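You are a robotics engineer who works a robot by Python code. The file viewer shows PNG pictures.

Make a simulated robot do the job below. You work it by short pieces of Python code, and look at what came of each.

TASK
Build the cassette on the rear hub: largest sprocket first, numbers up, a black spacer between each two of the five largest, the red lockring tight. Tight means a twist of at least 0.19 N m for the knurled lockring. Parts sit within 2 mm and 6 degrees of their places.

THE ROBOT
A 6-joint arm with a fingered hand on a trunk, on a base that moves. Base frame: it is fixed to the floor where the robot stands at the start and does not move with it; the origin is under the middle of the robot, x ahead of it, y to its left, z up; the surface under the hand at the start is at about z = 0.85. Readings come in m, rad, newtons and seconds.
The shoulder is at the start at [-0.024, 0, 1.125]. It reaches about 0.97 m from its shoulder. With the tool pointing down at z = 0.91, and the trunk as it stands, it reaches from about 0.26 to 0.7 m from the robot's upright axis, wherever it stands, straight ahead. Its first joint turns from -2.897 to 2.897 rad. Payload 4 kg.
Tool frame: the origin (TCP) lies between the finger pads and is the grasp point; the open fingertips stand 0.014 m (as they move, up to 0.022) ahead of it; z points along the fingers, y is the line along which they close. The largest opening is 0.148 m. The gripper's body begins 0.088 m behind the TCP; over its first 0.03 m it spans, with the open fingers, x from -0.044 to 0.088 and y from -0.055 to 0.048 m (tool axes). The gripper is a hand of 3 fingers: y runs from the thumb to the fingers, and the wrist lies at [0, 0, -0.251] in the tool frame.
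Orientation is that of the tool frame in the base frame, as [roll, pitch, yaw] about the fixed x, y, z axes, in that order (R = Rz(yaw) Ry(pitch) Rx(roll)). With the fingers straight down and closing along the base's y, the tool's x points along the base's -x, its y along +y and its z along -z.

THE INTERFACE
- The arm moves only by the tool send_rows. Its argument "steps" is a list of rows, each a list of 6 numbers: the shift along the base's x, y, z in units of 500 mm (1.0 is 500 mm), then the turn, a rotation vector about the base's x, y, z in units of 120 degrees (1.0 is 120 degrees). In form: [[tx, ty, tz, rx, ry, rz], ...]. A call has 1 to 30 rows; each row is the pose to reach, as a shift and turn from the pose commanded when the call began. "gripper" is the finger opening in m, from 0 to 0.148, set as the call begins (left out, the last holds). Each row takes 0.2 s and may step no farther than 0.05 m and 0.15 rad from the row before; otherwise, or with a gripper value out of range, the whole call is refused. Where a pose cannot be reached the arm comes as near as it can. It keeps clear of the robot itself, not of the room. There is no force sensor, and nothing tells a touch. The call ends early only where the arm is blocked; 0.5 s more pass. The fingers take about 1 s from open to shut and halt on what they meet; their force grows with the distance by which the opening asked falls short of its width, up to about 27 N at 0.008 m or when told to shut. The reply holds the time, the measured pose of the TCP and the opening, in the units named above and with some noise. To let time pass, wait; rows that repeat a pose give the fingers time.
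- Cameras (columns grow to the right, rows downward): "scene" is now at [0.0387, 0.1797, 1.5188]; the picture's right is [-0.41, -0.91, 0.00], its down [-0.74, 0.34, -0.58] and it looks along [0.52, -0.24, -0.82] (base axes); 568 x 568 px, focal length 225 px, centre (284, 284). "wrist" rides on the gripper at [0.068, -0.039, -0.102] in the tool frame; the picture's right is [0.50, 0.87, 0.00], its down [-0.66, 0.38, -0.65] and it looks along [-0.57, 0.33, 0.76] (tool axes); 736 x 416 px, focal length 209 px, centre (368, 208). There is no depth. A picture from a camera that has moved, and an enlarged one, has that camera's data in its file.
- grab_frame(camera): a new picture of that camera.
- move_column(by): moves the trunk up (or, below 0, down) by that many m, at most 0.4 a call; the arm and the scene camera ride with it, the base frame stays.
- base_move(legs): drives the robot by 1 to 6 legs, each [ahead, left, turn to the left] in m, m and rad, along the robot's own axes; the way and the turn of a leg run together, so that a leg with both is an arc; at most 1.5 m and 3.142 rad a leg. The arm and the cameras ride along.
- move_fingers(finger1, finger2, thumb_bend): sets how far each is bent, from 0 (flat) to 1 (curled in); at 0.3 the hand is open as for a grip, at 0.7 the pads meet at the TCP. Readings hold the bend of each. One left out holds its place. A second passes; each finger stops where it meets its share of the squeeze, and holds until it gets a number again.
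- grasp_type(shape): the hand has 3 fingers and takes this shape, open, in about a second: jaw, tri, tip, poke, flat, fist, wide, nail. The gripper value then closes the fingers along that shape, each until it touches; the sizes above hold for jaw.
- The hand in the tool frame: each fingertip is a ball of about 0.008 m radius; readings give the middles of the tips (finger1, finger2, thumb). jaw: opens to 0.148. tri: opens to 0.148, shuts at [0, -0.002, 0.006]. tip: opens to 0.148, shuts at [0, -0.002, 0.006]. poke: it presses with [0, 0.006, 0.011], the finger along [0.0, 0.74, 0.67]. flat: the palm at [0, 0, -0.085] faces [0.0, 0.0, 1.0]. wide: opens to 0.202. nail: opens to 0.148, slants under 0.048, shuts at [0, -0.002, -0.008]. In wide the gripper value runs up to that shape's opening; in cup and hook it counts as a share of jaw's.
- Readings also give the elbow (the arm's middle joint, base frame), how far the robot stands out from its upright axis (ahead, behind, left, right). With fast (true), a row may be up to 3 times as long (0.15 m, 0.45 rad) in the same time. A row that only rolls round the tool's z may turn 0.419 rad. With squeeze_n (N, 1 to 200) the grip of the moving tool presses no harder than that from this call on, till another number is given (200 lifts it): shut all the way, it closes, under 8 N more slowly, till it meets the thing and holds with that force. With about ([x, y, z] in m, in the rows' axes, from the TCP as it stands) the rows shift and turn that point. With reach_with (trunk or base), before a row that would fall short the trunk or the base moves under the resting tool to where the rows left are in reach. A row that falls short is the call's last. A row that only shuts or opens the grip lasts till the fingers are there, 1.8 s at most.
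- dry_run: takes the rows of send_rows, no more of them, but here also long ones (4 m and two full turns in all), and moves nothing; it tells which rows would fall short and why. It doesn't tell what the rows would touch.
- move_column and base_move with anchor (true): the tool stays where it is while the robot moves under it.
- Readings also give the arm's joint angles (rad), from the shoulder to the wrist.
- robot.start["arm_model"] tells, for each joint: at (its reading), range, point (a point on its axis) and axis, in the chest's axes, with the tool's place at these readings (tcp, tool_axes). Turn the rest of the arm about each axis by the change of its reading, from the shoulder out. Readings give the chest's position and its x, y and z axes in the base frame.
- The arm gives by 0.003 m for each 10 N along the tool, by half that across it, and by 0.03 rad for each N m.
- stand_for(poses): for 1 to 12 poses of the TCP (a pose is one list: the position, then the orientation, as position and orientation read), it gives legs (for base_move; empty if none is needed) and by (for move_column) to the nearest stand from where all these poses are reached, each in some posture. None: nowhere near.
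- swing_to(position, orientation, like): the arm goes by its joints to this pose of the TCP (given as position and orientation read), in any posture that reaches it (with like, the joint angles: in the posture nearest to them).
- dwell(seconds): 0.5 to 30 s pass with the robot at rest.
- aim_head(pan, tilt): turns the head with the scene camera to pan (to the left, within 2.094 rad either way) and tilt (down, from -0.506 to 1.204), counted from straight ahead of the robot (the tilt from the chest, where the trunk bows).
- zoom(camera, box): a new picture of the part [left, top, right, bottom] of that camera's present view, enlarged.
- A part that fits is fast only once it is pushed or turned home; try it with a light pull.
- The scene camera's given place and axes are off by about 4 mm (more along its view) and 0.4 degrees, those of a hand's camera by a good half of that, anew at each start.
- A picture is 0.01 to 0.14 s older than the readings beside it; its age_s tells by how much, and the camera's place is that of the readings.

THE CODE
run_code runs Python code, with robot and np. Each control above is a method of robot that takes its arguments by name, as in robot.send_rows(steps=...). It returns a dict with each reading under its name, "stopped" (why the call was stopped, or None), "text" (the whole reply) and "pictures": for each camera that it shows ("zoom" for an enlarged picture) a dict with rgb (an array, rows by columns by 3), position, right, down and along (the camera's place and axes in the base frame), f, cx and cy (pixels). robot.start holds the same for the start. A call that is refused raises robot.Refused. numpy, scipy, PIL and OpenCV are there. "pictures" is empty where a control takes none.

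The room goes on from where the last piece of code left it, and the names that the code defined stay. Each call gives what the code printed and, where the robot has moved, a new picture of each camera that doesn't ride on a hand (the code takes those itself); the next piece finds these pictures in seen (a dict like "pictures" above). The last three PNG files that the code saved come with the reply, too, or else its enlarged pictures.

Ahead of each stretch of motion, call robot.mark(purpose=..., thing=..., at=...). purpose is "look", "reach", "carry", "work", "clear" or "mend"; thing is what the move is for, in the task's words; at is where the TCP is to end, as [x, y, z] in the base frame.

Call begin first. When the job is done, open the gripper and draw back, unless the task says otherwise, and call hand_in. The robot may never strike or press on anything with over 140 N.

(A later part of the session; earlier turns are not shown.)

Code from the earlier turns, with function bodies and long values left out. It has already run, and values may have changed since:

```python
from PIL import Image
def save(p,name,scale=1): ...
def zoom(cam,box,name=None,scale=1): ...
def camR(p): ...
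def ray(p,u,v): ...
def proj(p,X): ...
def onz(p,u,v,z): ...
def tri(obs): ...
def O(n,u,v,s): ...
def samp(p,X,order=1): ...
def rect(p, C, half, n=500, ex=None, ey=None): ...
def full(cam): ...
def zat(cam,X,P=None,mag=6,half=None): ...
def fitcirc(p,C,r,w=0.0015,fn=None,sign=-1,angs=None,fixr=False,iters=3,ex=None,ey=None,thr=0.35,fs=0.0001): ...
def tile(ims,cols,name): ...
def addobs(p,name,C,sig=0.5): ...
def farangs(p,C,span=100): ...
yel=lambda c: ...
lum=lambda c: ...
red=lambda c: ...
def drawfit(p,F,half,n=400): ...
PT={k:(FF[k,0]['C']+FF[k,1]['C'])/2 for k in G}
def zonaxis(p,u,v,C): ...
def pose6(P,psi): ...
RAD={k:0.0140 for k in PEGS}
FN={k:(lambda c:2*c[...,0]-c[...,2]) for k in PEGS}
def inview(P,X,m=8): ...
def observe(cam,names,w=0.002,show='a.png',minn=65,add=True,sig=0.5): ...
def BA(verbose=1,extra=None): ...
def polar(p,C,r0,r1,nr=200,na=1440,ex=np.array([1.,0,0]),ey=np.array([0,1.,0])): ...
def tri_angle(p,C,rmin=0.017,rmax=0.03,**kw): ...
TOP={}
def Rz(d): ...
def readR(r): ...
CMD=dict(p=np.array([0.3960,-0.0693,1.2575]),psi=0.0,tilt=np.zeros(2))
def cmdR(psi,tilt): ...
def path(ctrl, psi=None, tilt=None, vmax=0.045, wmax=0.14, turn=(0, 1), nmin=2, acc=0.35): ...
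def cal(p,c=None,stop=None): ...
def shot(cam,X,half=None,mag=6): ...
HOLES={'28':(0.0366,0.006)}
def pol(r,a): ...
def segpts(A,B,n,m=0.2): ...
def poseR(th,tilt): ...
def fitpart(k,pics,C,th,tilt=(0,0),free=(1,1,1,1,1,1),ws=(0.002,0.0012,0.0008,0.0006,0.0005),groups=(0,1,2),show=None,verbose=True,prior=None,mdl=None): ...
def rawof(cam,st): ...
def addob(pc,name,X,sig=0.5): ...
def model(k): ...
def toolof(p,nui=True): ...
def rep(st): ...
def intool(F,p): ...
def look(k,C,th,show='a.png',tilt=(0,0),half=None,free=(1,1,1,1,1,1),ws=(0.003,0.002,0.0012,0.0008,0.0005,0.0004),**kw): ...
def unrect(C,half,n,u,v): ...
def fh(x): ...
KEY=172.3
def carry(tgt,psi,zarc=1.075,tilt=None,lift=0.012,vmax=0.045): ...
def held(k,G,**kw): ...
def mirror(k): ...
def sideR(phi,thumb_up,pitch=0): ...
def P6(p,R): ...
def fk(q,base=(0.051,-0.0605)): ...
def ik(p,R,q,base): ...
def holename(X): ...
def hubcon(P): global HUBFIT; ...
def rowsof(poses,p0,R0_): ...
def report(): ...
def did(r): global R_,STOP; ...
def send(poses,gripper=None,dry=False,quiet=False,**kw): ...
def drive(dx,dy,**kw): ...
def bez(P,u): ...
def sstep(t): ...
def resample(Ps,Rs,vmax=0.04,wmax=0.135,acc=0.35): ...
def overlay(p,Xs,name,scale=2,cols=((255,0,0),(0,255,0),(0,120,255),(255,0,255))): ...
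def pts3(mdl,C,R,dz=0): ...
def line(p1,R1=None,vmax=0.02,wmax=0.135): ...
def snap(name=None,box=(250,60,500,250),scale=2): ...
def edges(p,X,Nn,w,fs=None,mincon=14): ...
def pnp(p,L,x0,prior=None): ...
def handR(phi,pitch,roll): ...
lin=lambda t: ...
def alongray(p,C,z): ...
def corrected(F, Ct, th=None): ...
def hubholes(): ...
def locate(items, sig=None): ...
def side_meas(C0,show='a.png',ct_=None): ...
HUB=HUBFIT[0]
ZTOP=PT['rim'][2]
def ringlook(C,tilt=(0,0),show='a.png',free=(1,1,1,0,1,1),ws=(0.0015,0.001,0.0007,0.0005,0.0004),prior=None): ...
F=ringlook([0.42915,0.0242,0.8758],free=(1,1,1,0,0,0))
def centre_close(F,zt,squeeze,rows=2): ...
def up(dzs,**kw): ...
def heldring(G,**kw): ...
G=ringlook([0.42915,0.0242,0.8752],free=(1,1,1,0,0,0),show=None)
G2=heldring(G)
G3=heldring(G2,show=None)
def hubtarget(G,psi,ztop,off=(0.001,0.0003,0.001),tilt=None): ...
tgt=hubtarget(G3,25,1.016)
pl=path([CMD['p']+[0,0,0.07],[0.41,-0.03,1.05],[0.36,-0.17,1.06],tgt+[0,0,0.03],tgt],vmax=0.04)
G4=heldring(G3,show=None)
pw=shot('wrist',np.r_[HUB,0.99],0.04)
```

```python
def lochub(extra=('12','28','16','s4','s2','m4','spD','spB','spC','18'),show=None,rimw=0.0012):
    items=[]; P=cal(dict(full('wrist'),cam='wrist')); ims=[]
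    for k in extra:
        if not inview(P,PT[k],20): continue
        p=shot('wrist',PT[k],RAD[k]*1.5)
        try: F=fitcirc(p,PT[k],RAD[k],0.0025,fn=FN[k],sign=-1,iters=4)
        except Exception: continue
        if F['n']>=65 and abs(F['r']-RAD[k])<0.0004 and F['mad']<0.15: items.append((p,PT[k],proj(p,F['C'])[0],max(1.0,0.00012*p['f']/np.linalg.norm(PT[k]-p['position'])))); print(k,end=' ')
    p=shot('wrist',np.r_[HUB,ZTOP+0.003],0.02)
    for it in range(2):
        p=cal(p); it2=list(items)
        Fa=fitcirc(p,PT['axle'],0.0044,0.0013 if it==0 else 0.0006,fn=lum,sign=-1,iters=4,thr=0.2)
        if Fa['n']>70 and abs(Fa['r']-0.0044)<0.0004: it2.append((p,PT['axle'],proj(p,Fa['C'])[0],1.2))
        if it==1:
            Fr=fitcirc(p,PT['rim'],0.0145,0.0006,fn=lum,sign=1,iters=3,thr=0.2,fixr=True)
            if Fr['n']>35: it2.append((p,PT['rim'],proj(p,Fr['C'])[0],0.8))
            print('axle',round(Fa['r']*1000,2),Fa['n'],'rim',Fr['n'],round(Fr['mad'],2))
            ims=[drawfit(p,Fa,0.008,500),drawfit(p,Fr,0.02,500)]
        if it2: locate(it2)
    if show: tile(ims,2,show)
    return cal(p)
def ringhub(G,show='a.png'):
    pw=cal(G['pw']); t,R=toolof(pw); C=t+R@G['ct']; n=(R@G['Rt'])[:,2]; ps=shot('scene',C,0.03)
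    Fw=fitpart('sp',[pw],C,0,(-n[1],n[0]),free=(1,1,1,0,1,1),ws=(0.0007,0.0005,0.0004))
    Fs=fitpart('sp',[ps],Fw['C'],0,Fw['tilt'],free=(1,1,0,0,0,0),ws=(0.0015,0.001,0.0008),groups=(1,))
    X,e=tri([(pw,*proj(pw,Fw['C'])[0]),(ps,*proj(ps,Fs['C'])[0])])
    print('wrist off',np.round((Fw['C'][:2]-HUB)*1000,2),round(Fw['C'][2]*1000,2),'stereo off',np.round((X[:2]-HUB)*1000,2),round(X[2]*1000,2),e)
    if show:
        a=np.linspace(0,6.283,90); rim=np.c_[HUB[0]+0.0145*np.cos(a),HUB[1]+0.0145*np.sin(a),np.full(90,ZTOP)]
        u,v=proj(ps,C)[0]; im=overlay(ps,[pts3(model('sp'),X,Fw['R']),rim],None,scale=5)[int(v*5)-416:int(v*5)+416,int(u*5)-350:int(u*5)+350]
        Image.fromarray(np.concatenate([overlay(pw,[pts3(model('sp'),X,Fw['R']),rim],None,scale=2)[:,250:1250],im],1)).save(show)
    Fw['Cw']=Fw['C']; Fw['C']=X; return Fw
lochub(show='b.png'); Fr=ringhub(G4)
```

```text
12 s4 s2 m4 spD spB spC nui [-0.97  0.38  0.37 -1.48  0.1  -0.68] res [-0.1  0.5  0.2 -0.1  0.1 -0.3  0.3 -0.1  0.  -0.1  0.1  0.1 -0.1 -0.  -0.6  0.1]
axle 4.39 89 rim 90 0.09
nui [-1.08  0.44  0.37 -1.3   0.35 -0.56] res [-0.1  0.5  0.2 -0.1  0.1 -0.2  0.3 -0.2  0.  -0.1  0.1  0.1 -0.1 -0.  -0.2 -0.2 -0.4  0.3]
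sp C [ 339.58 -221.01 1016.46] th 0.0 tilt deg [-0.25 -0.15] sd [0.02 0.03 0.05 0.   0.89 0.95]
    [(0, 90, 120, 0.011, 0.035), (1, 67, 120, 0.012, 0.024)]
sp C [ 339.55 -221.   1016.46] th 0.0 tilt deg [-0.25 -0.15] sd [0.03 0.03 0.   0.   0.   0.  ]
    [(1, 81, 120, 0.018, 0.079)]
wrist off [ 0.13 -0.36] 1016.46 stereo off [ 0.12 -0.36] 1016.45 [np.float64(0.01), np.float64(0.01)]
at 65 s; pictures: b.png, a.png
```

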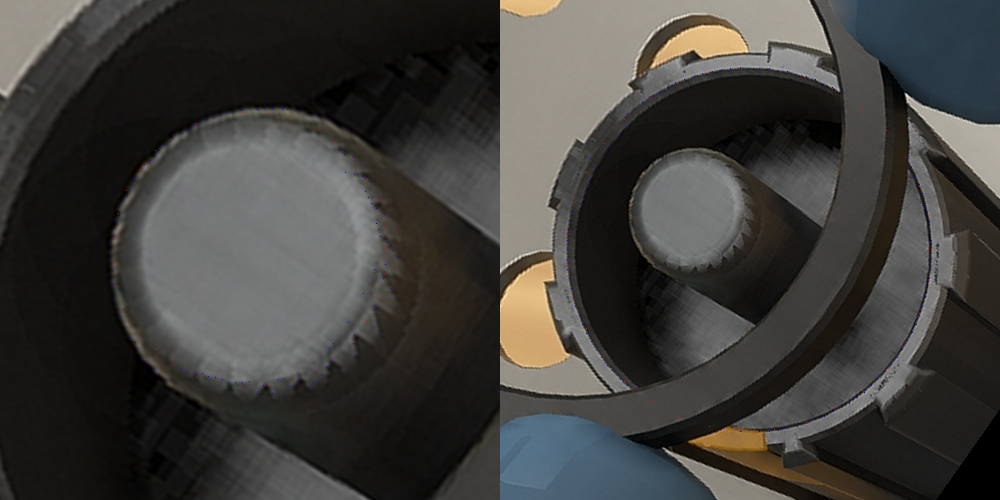

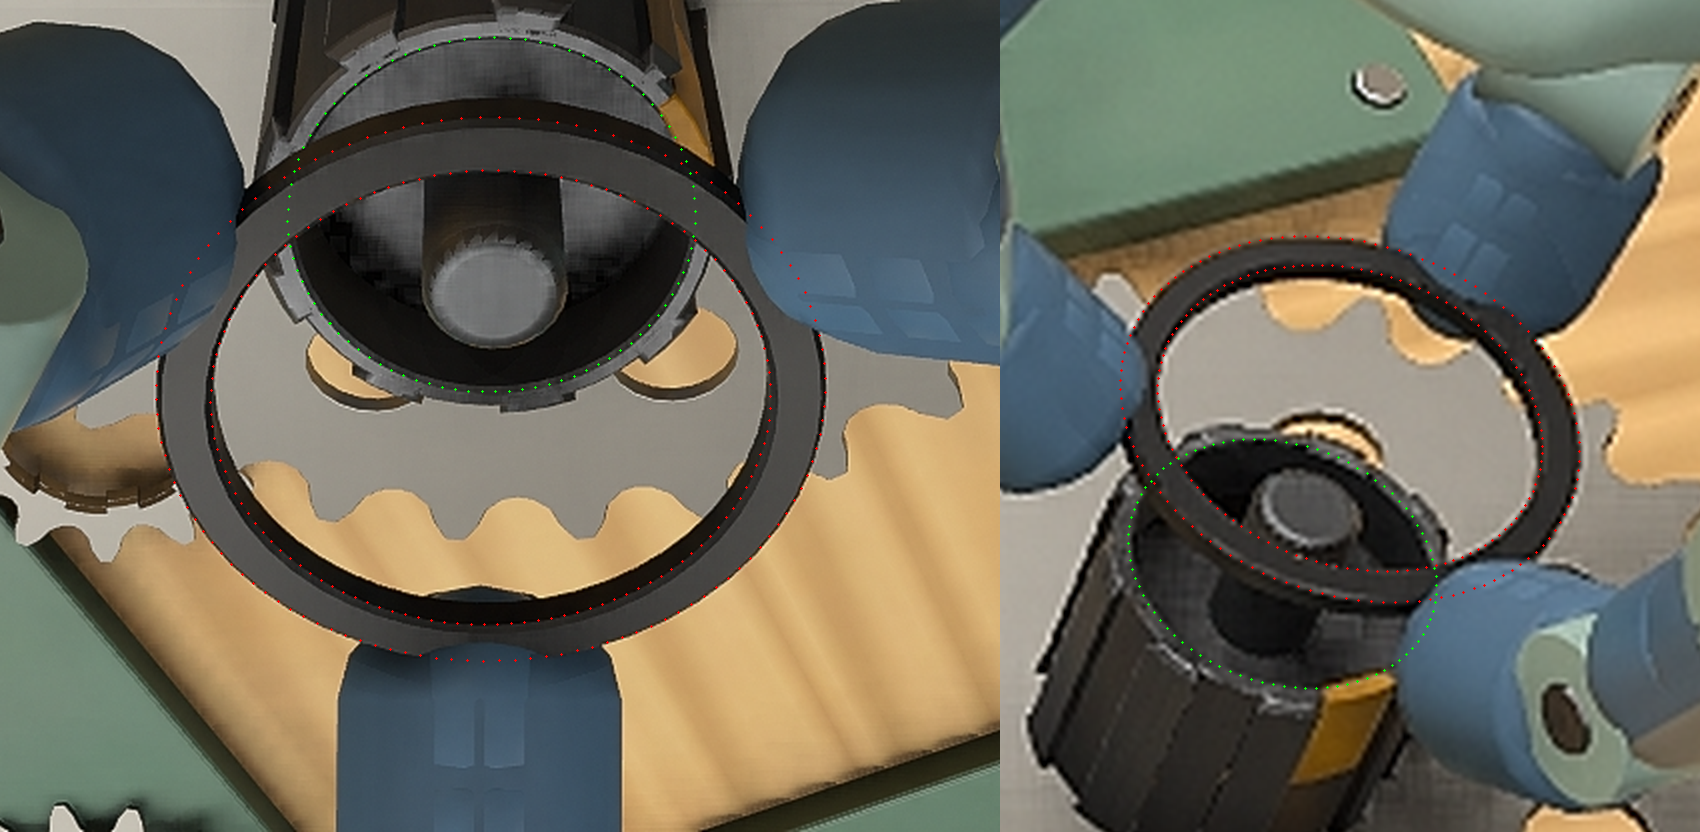

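```python
def godown(F,ztop,th=None,level=False,fine=0.0025,vmax=0.007,thick=0.0032):
    # take out the offset, enter slowly, go on down to the given height of the part's top face
    psi=CMD['psi']+(0 if th is None else (th-F['th']+180)%360-180); tilt=CMD['tilt']-(F['tilt'] if level else 0)
    dR=cmdR(psi,tilt)@CMD['R'].T; p=np.r_[HUB,F['C'][2]]+dR@(CMD['p']-F['C']); z=F['C'][2]; zs=[]; v=0.002
    ze=ZTOP+thick
    while z>ztop+1e-5:
        gap=z-ze
        v=min(v*1.8,vmax,max(fine,gap*0.5) if gap>-0.003 else vmax,max(0.0015,(z-ztop)*0.6)); z=max(ztop,z-v); zs.append(z)
    print('rows',len(zs))
    return send([(p+[0,0,z-F['C'][2]],psi,tilt) for z in zs])
godown(Fr,0.9725)
G5=heldring(G4,show=None); print('moved in hand mm',np.round((G5['ct']-G4['ct'])*1000,2))
def stack(k,z,show=None,th=None):
    ps=shot('scene',np.r_[HUB,z],0.065)
    F=fitpart(k,[ps],np.r_[HUB,z],KEY if th is None else th,(0,0),groups=(1,2),prior=(0.0002,0.0002,1,1,1,1),ws=(0.003,0.002,0.0015,0.001,0.001))
    if show: overlay(ps,[pts3(model(k),F['C'],F['R'])],show)
    return F
F28h=stack('28',0.9614,'b.png'); save(shot('wrist',np.r_[HUB,0.97],0.05),'a.png',2)
```

```text
rows 12
stop 30 t 67.7 cmd [ 0.3386 -0.2221  0.9751] 25.0 read-cmd mm [1.8 0.8 3. ] mrad [ 4.6  1.  -3.7] w 0.0366 q [0.485, 0.094, 0.0, 2.288, 0.11, 0.646, -2.58] chest [-0.0048, -0.0631, 1.1301]
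  tips [[0.0199, 0.0118, 0.0039], [-0.0207, 0.0105, 0.0038], [-0.0006, -0.0219, 0.0031]] [0.62, 0.63, 0.61]
sp C [ 336.96 -220.8   978.29] th 0.0 tilt deg [-2.13  2.2 ] sd [0.04 0.06 0.09 0.   2.29 2.63]
    [(0, 17, 120, 0.01, 0.153), (1, 12, 120, -0.025, 0.148)]
  in tool: c mm [ 2.05  0.89 -0.09] tilt [-2.93  1.22]
moved in hand mm [ 2.26 -0.91 -4.01]
28 C [ 338.92 -220.28  963.2 ] th 171.21 tilt deg [-0.04  0.07] sd [0.09 0.12 0.19 0.55 0.87 0.87]
    [(1, 154, 252, 0.053, 0.12), (2, 66, 144, 0.013, 0.137)]
at 68 s; pictures: scene, b.png, a.png
```

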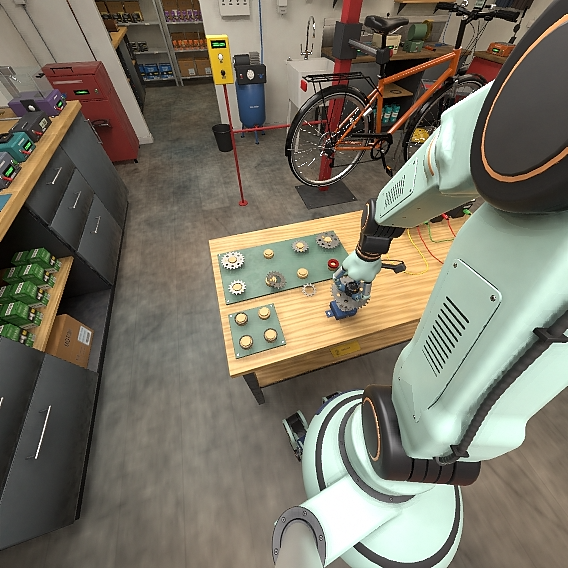

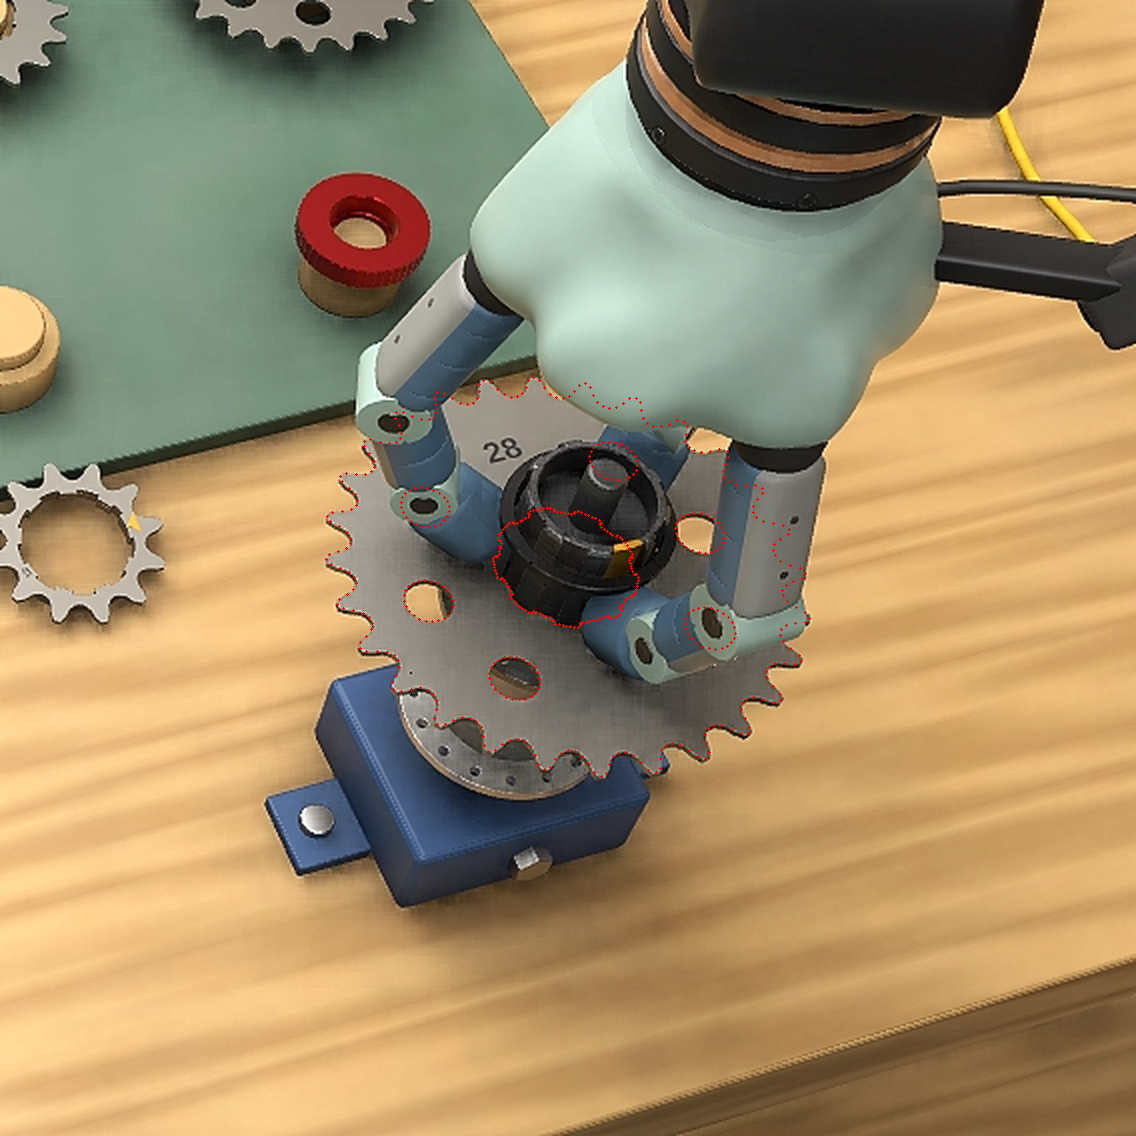

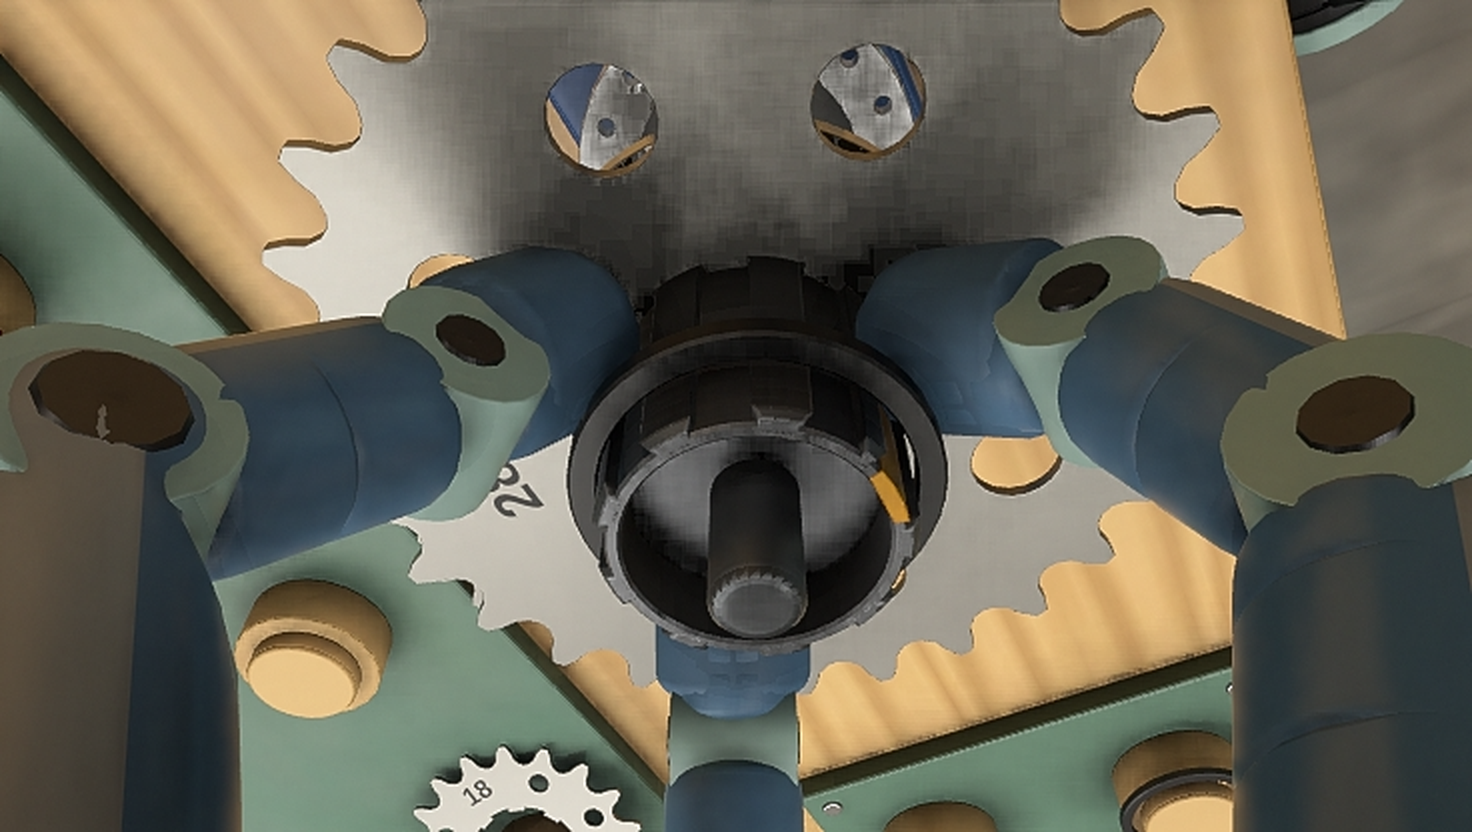

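```python
robot.mark(purpose='clear',thing='first black spacer',at=[float(HUB[0]),float(HUB[1]),1.03])
up([0.001,0.002,0.005,0.015,0.032,0.048,0.055],gripper=0.065)
lochub()
pw=shot('wrist',np.r_[HUB,0.965],0.065); pz=shot('wrist',np.r_[HUB,0.968],0.025); ps=shot('scene',np.r_[HUB,0.965],0.065)
F28h=fitpart('28',[pw,ps],np.r_[HUB,0.9622],171.2,(0,0),groups=(1,2))
Fsp=fitpart('sp',[pz],np.r_[HUB,F28h['C'][2]+0.003],0,(0,0),groups=(1,),free=(1,1,1,0,0,0),prior=(0.0003,0.0003,1,1,1,1),ws=(0.001,0.0007,0.0005))
overlay(pz,[pts3(model('sp'),Fsp['C'],Fsp['R'])],'a.png'); save(ps,'b.png',1.8)
```

```text
stop 31 t 69.5 cmd [ 0.3386 -0.2221  1.0301] 25.0 read-cmd mm [1.2 0.2 1.5] mrad [ 4.9 -2.1 -2.7] w 0.0659 q [0.496, -0.016, 0.0, 2.231, 0.091, 0.812, -2.567] chest [-0.0047, -0.0632, 1.1301]
  tips [[0.0347, 0.0206, 0.0048], [-0.0351, 0.0198, 0.0059], [0.0001, -0.0409, 0.0065]] [0.53, 0.53, 0.52]
12 28 s4 s2 m4 spD spB spC nui [-0.98 -0.33  0.4  -1.55 -0.52 -1.38] res [-0.   0.6  0.  -0.2  0.1 -0.1  0.  -0.1  0.2  0.1  0.1  0.1 -0.2  0.3 -0.1 -0.3 -0.5 -0.4]
axle 4.37 96 rim 120 0.09
nui [-1.09 -0.36  0.4  -1.61 -0.27 -1.35] res [ 0.   0.6  0.  -0.1  0.1 -0.1  0.1 -0.1  0.3  0.   0.1  0.1 -0.1  0.3 -0.1 -0.3 -0.2 -0.3 -0.3 -0. ]
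28 C [ 339.28 -220.67  962.44] th 171.26 tilt deg [-0.04 -0.07] sd [0.01 0.01 0.02 0.18 0.41 0.42]
    [(1, 182, 252, -0.046, 0.086), (2, 120, 144, -0.065, 0.075)]
    [(1, 197, 252, 0.085, 0.121), (2, 112, 144, 0.023, 0.083)]
sp C [ 340.12 -218.74  960.04] th 0.0 tilt deg [0. 0.] sd [0.05 0.06 0.13 0.   0.   0.  ]
    [(1, 19, 120, -0.086, 0.198)]
at 70 s; pictures: scene, a.png, b.png
```

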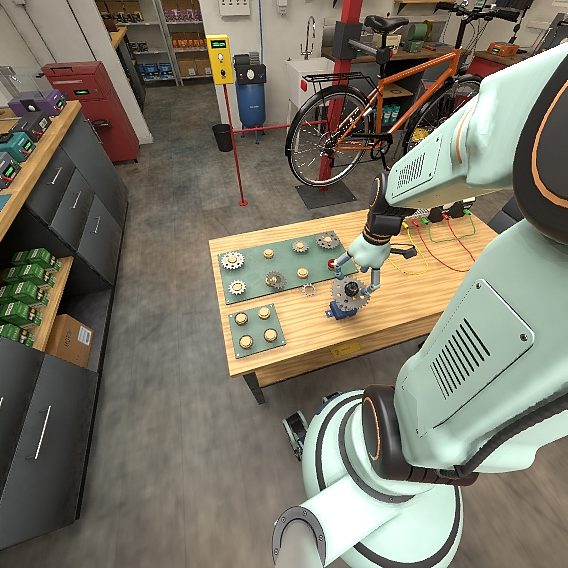

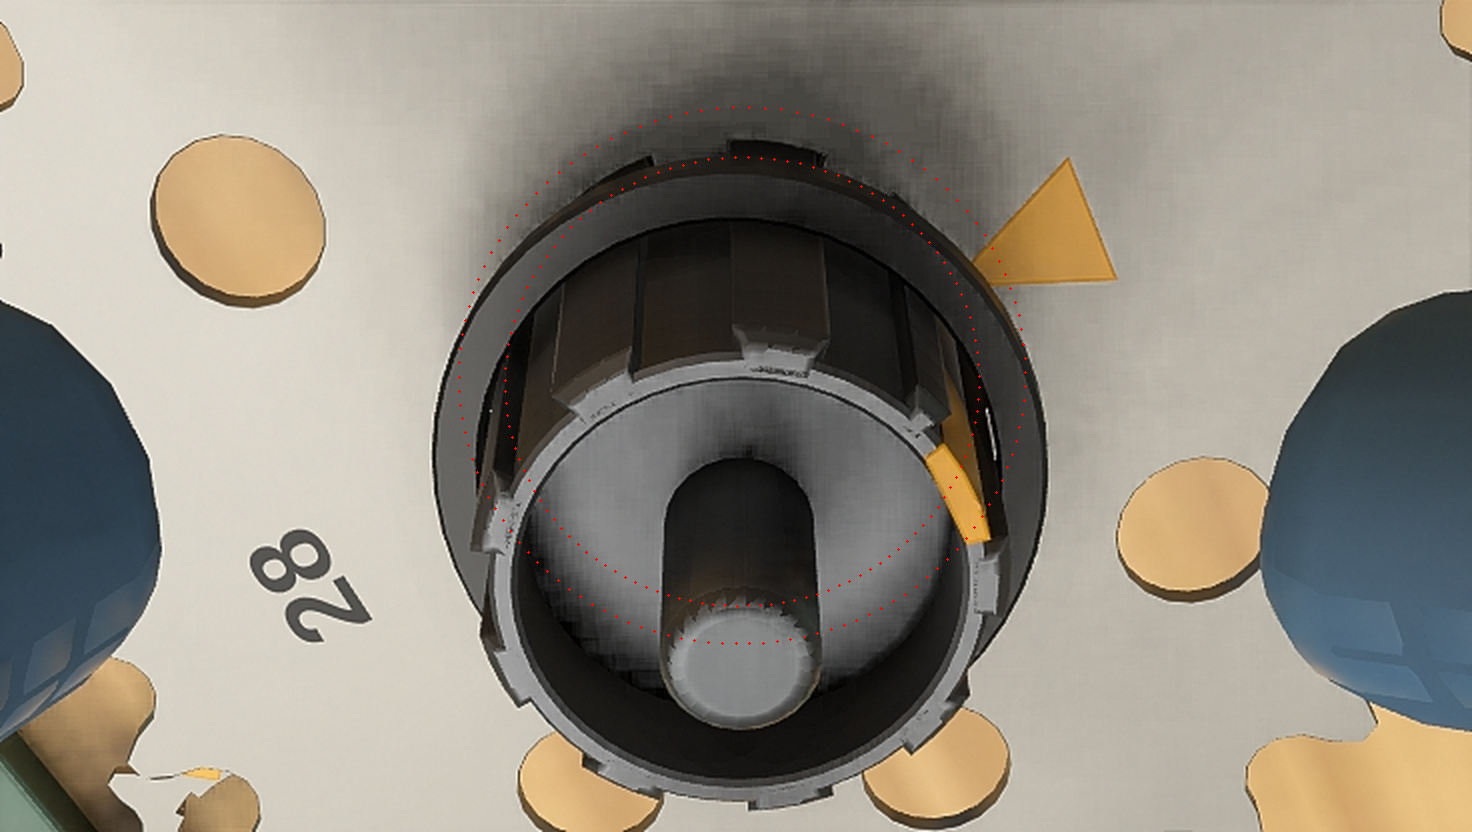

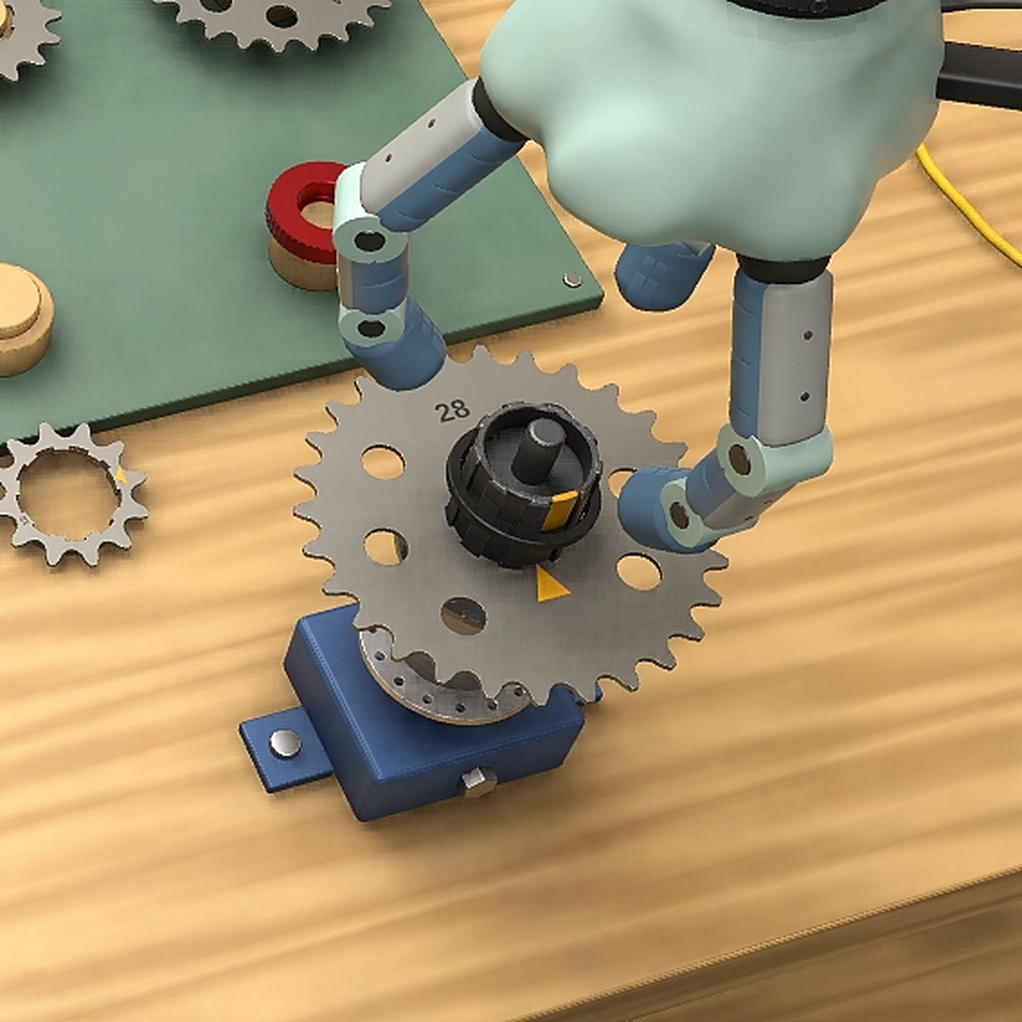

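```python
pz=shot('wrist',np.r_[HUB,0.978],0.026); ps=shot('scene',np.r_[HUB,0.978],0.03)
def ringfit(C0,tilt0=(0,0),pics=None,show='a.png',prior=(0.0004,0.0004,1,1,1,1),groups=(1,)):
    pz=shot('wrist',C0,0.026); ps=shot('scene',C0,0.03)
    F=fitpart('sp',[pz,ps],C0,0,tilt0,groups=groups,free=(1,1,1,0,1,1),prior=prior,ws=(0.002,0.0015,0.001,0.0007,0.0005))
    if show:
        u,v=proj(ps,C0)[0]; im=overlay(ps,[pts3(model('sp'),F['C'],F['R'])],None,scale=5)[int(v*5)-416:int(v*5)+416,int(u*5)-350:int(u*5)+350]
        Image.fromarray(np.concatenate([overlay(pz,[pts3(model('sp'),F['C'],F['R'])],None,scale=2)[:,250:1250],im],1)).save(show)
    return F
for z in (0.975,0.977,0.979): Fsp=ringfit(np.r_[HUB,z],show='a%d.png'%(z*1000))
```

```text
sp C [ 339.21 -220.6   977.88] th 0.0 tilt deg [ 1.92 -1.22] sd [0.02 0.02 0.04 0.   2.5  3.01]
    [(1, 48, 120, -0.009, 0.11)]
    [(1, 55, 120, 0.07, 0.159)]
sp C [ 339.49 -220.72  978.79] th 0.0 tilt deg [6.35 3.08] sd [0.01 0.01 0.03 0.   1.87 1.55]
    [(1, 61, 120, -0.014, 0.067)]
    [(1, 59, 120, -0.022, 0.29)]
sp C [ 339.51 -220.7   979.66] th 0.0 tilt deg [8.23 0.26] sd [0.02 0.01 0.03 0.   1.72 1.87]
    [(1, 50, 120, -0.03, 0.158)]
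    [(1, 57, 120, 0.029, 0.325)]
at 70 s; pictures: a975.png, a977.png, a979.png
```

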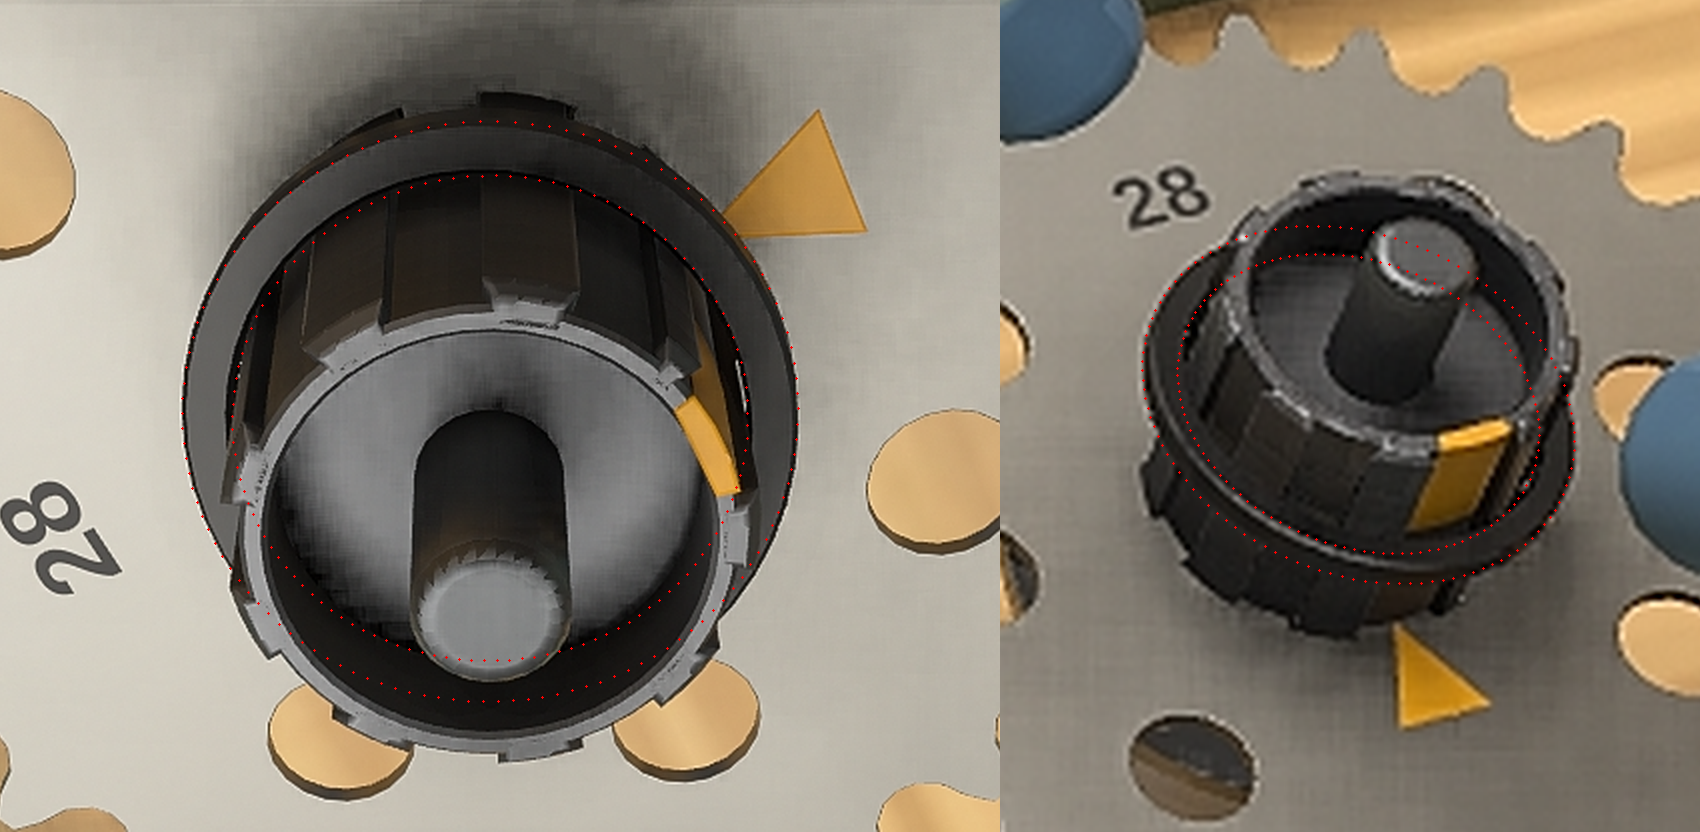

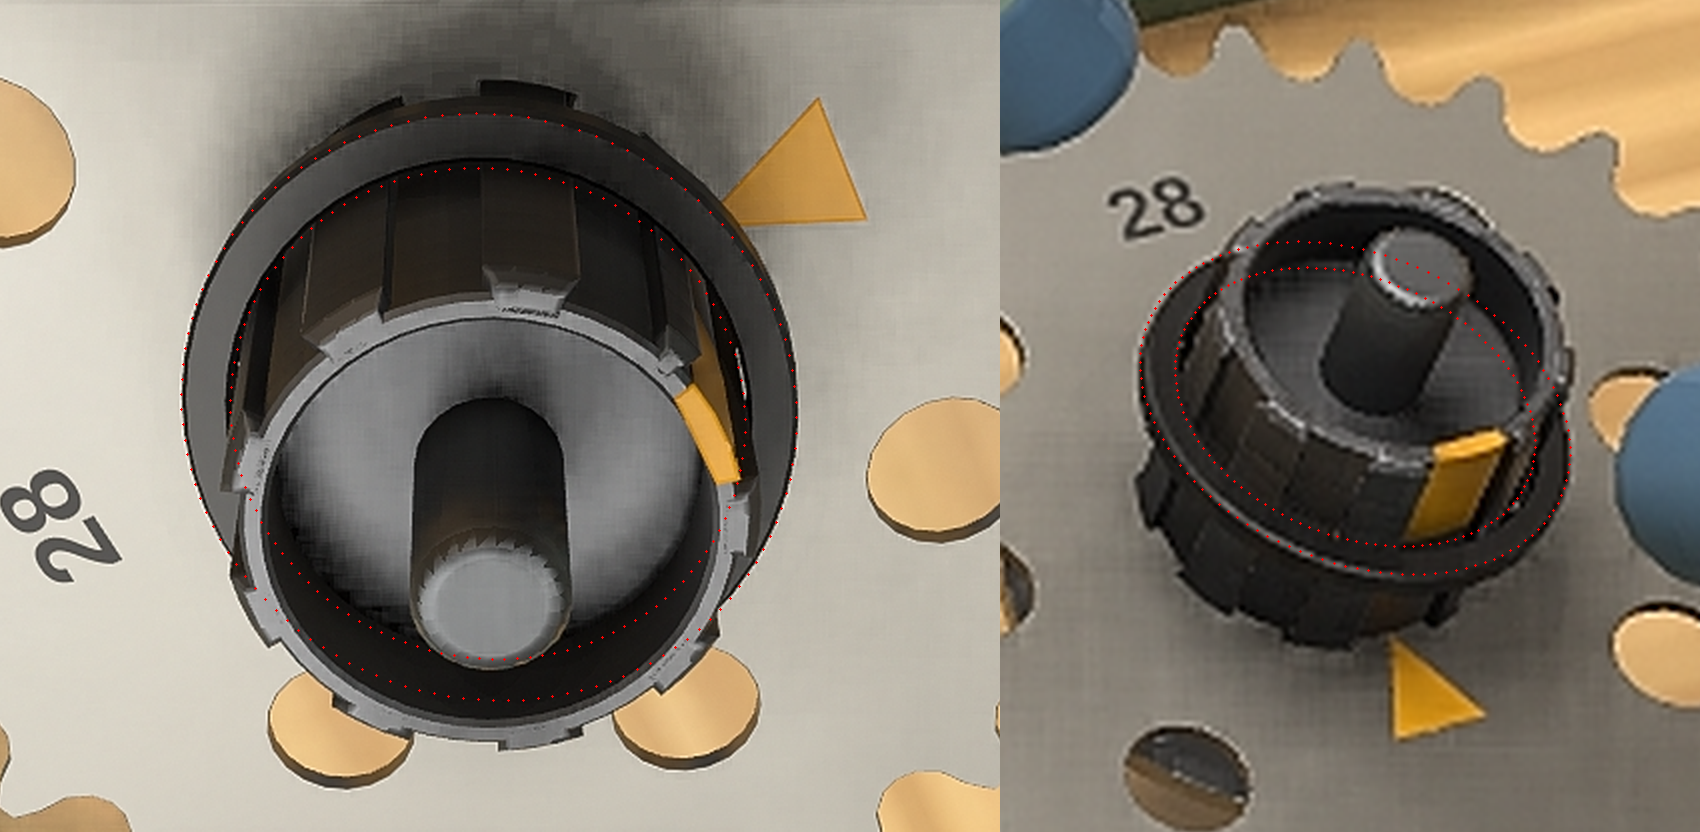

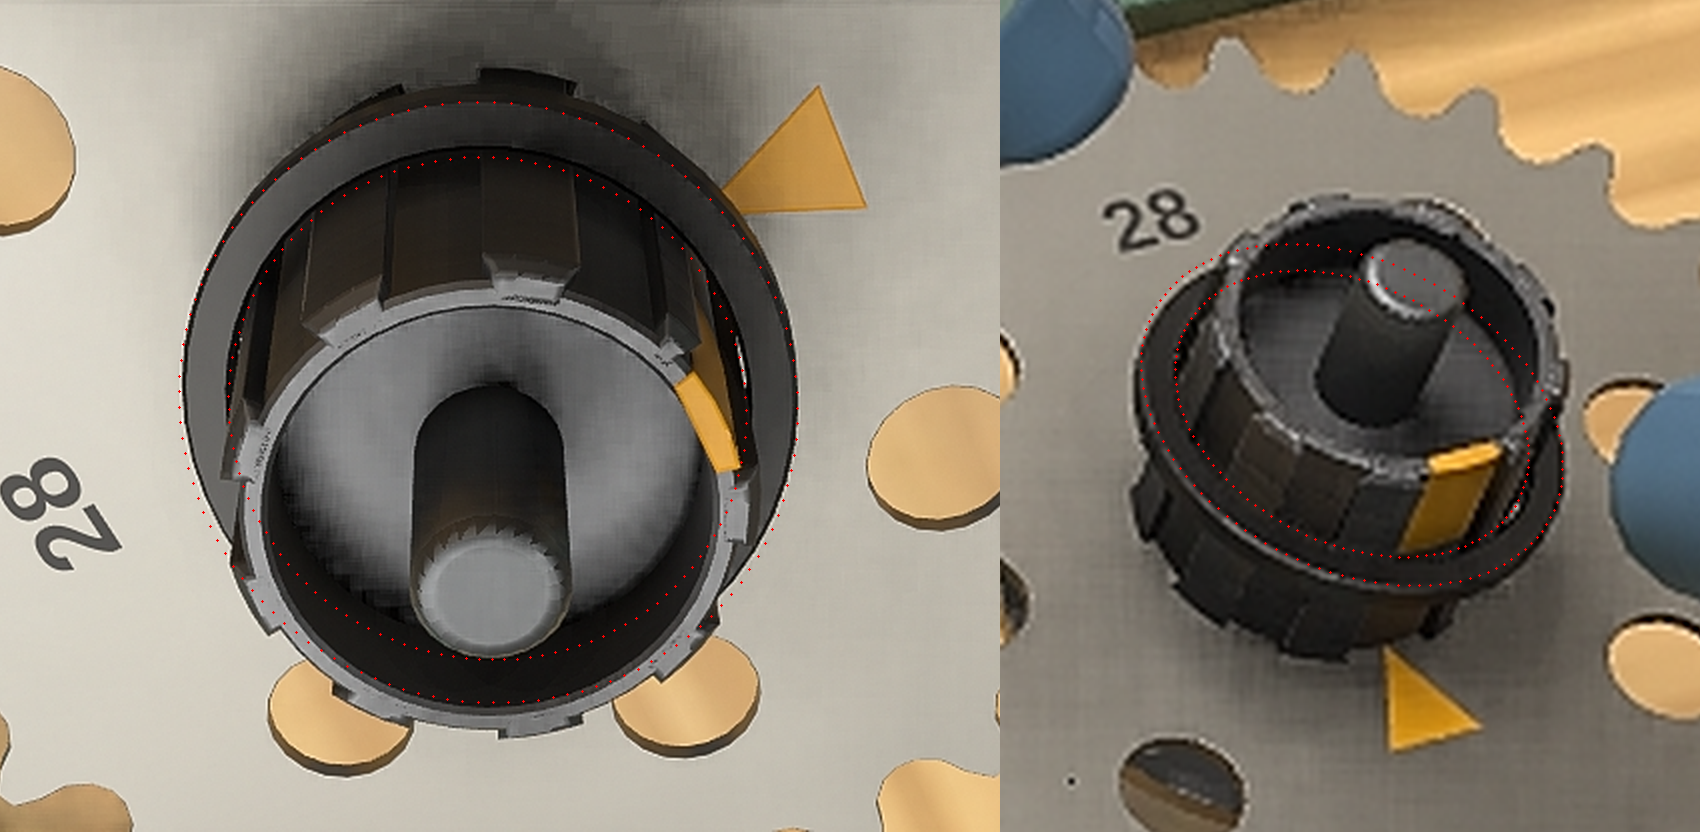

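```python
p30=G5['pw']; Fa=fitcirc(cal(p30),PT['axle'],0.0044,0.002,fn=lum,sign=-1,iters=4,thr=0.2); t30,R30=toolof(p30); print('stop30 axle',Fa['C']-PT['axle'],Fa['n'],t30)
t31,R31=toolof(pz); print('tool now',t31,'cmd',CMD['p'],'stop29',toolof(G4['pw'])[0])
off=t31-CMD['p']; p=np.r_[HUB,0]-off
robot.mark(purpose='work',thing='first black spacer: push it down onto the 28',at=[float(HUB[0]),float(HUB[1]),0.978])
send([(p+[0,0,z],25,CMD['tilt']) for z in (1.024,1.013,1.003,0.997,0.992,0.987,0.983,0.980,0.978)],gripper=0.034)
save(shot('wrist',np.r_[HUB,0.97],0.04),'a.png',2); save(shot('scene',np.r_[HUB,0.97],0.04),'b.png',1.8)
```

```text
stop30 axle [-0.0012  0.0021  0.    ] 89 [ 0.3392 -0.2207  0.9782]
tool now [ 0.34   -0.2225  1.0309] cmd [ 0.3386 -0.2221  1.0301] stop29 [ 0.3401 -0.2228  1.0204]
stop 32 t 71.8 cmd [ 0.338  -0.2202  0.9772] 25.0 read-cmd mm [2.8 0.5 2.2] mrad [ 5.   0.1 -2.7] w 0.0349 q [0.48, 0.087, 0.0, 2.29, 0.106, 0.649, -2.573] chest [-0.0047, -0.0632, 1.1301]
  tips [[0.0208, 0.0122, 0.0054], [-0.0192, 0.013, 0.0054], [-0.0001, -0.0254, 0.0048]] [0.61, 0.62, 0.6]
at 72 s; pictures: scene, a.png, b.png
```

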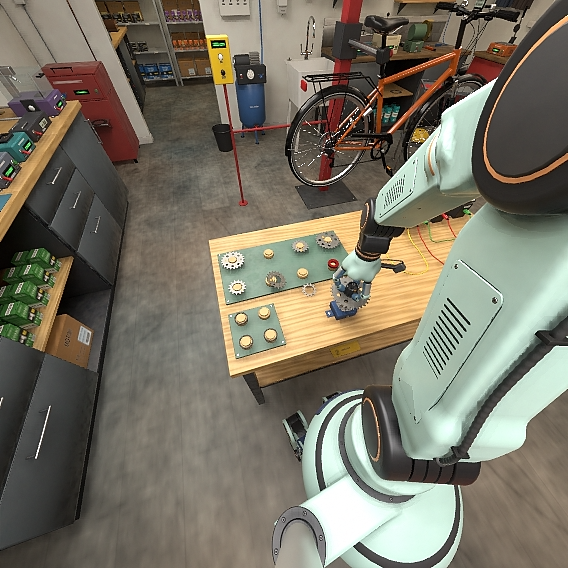

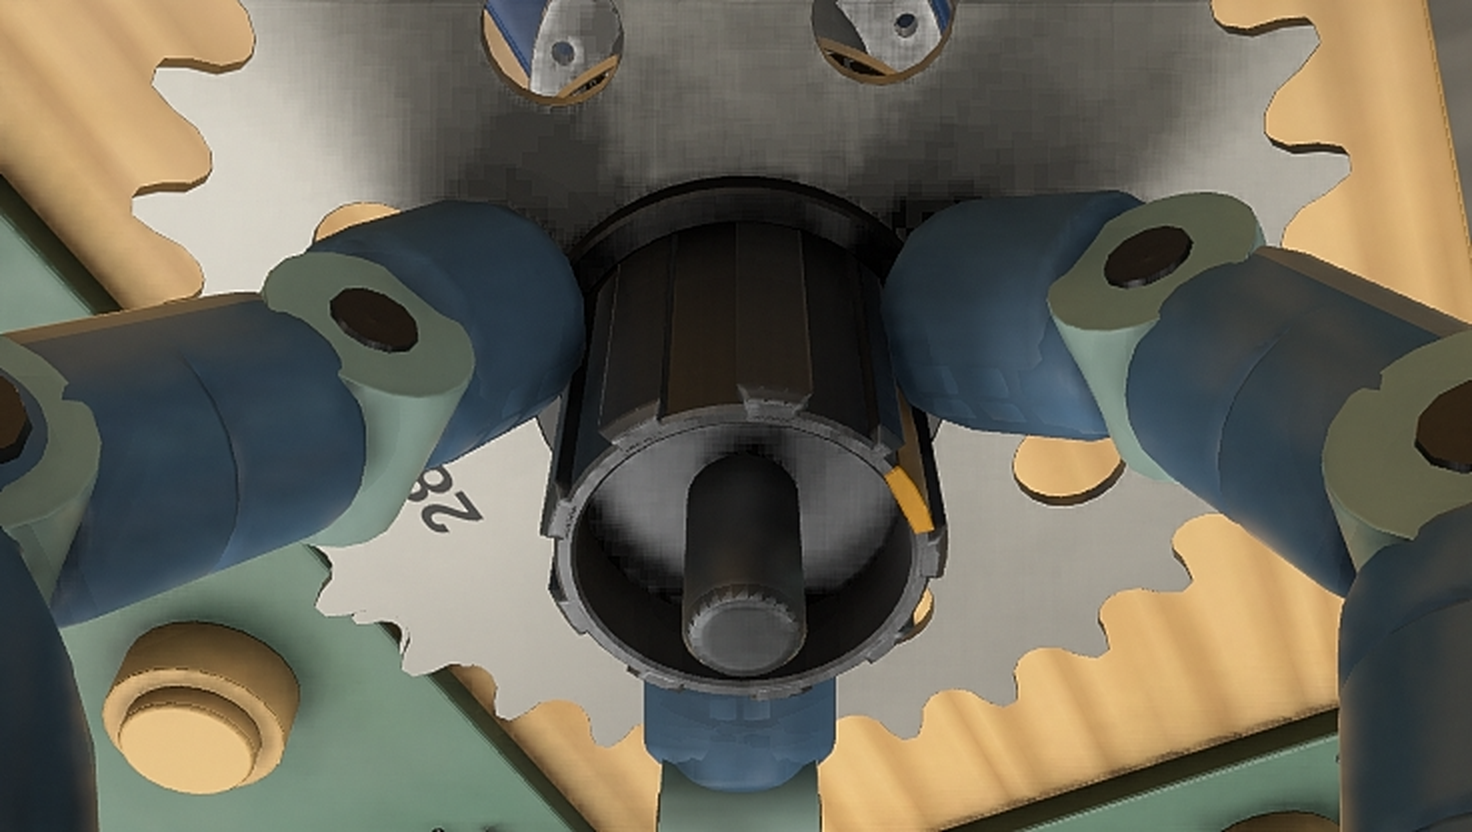

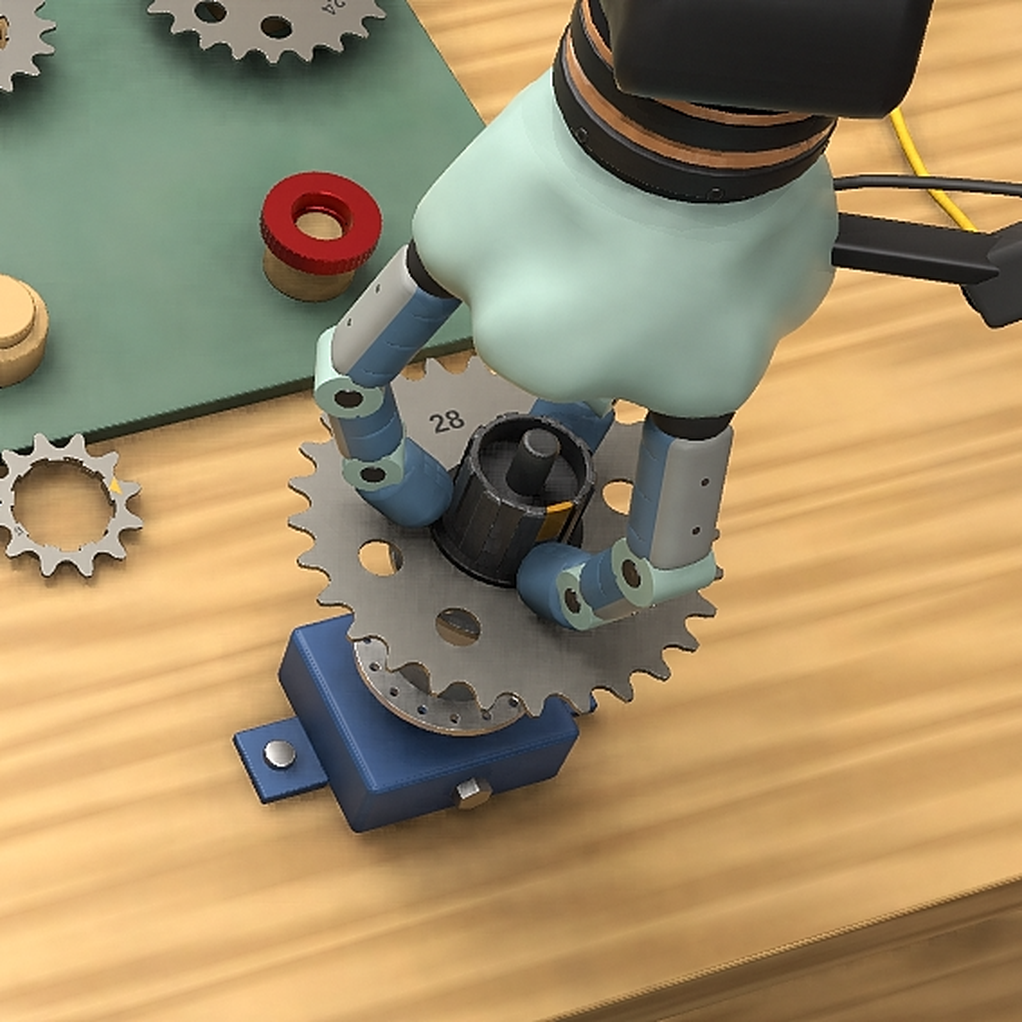

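```python
KEY0={'24':26.5,'21':73,'16':164.5,'14':-147.5}; ZF={'24':0.8746,'21':0.8746,'16':0.8746,'14':0.8778}; FP={}
for k in KEY0:
    C=np.r_[PT[k][:2],ZF[k]]; pw_,ps_=[cal(p) for p in TOP[k]]
    pics=[ps_] if k=='24' else ([pw_] if k=='16' else [pw_,ps_])
    F=fitpart(k,pics,C,KEY0[k],free=(1,1,int(len(pics)>1),1,0,0),groups=(0,1),ws=(0.003,0.002,0.0015,0.001,0.001)); FP[k]=F; print('   off peg',np.round((F['C']-PT[k])*1000,2))
    if k in('24','21'):
        hs=[]
        for h in (45,90,135,225,270,315):
            Fh=fitcirc(pics[0],F['C']+np.r_[pol({'24':0.033,'21':0.0293}[k],F['th']+h),0],{'24':0.006,'21':0.005}[k],0.0015,fn=red,sign=1,iters=4); hs.append((np.linalg.norm(Fh['C']-F['C']),Fh['r']))
        print(np.round(np.array(hs).T*1000,2)); HOLES[k]=tuple(np.median(hs,0))
C=np.r_[PT['18'][:2],0.8746]; p=cal(TOP['18'][0]); F=fitpart('18',[p],C,119.5,free=(1,1,0,1,0,0),groups=(0,1),ws=(0.003,0.002,0.0015,0.001,0.001)); hs=[]
for h in (45,90,135,225,270,315):
    Fh=fitcirc(p,F['C']+np.r_[pol(0.0265,F['th']+h),0],0.0032,0.0012,fn=red,sign=1,iters=4); hs.append((np.linalg.norm(Fh['C']-F['C']),Fh['r']))
print(np.round(np.array(hs).T*1000,2)); HOLES['18']=tuple(np.median(hs,0))
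ps=shot('scene',FP['24']['C'],0.06); F=fitpart('24',[ps],FP['24']['C'],FP['24']['th'],free=(1,1,0,1,0,0),show='a.png'); FP['24']=F
```

```text
24 C [ 630.87 -337.08  874.6 ] th 24.02 tilt deg [0. 0.] sd [0.02 0.02 0.   0.53 0.   0.  ]
    [(0, 95, 161, 0.128, 0.217), (1, 202, 216, 0.123, 0.142)]
   off peg [ 0.   -0.04 -4.03]
[[32.88 32.82 32.85 32.94 32.94 32.88]
 [ 5.88  5.91  5.87  5.93  5.96  5.9 ]]
21 C [685.    48.93 874.75] th 71.02 tilt deg [0. 0.] sd [0.04 0.01 0.04 0.33 0.   0.  ]
    [(0, 145, 161, -0.005, 0.081), (1, 189, 189, 0.066, 0.084)]
    [(0, 132, 161, -0.019, 0.138), (1, 189, 189, 0.064, 0.105)]
   off peg [ 0.   -0.03 -3.88]
[[29.83 29.82 29.84 29.85 29.79 29.83]
 [ 4.84  4.84  4.85  4.87  4.89  4.86]]
16 C [ 647.39 -218.28  874.6 ] th 165.01 tilt deg [0. 0.] sd [0.01 0.01 0.   0.53 0.   0.  ]
    [(0, 152, 161, 0.006, 0.06), (1, 141, 144, 0.049, 0.061)]
   off peg [-0.   -0.01 -4.05]
14 C [557.    71.94 877.89] th -148.0 tilt deg [0. 0.] sd [0.02 0.01 0.04 0.48 0.   0.  ]
    [(0, 157, 161, 0.06, 0.068), (1, 125, 126, 0.047, 0.069)]
    [(0, 158, 161, 0.043, 0.082), (1, 124, 126, 0.033, 0.076)]
   off peg [-0.17 -0.01 -0.75]
18 C [540.32 -46.89 874.6 ] th 118.02 tilt deg [0. 0.] sd [0.01 0.01 0.   0.41 0.   0.  ]
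    [(0, 159, 161, 0.001, 0.041), (1, 162, 162, 0.037, 0.051)]
[[26.78 26.82 26.82 26.82 26.81 26.84]
 [ 3.23  3.24  3.25  3.28  3.28  3.27]]
24 C [ 630.85 -337.15  874.6 ] th 24.01 tilt deg [0. 0.] sd [0.02 0.02 0.   0.44 0.   0.  ]
    [(0, 89, 161, 0.204, 0.341), (1, 198, 216, 0.124, 0.153), (2, 144, 144, -0.022, 0.106)]
at 72 s; pictures: a.png
```

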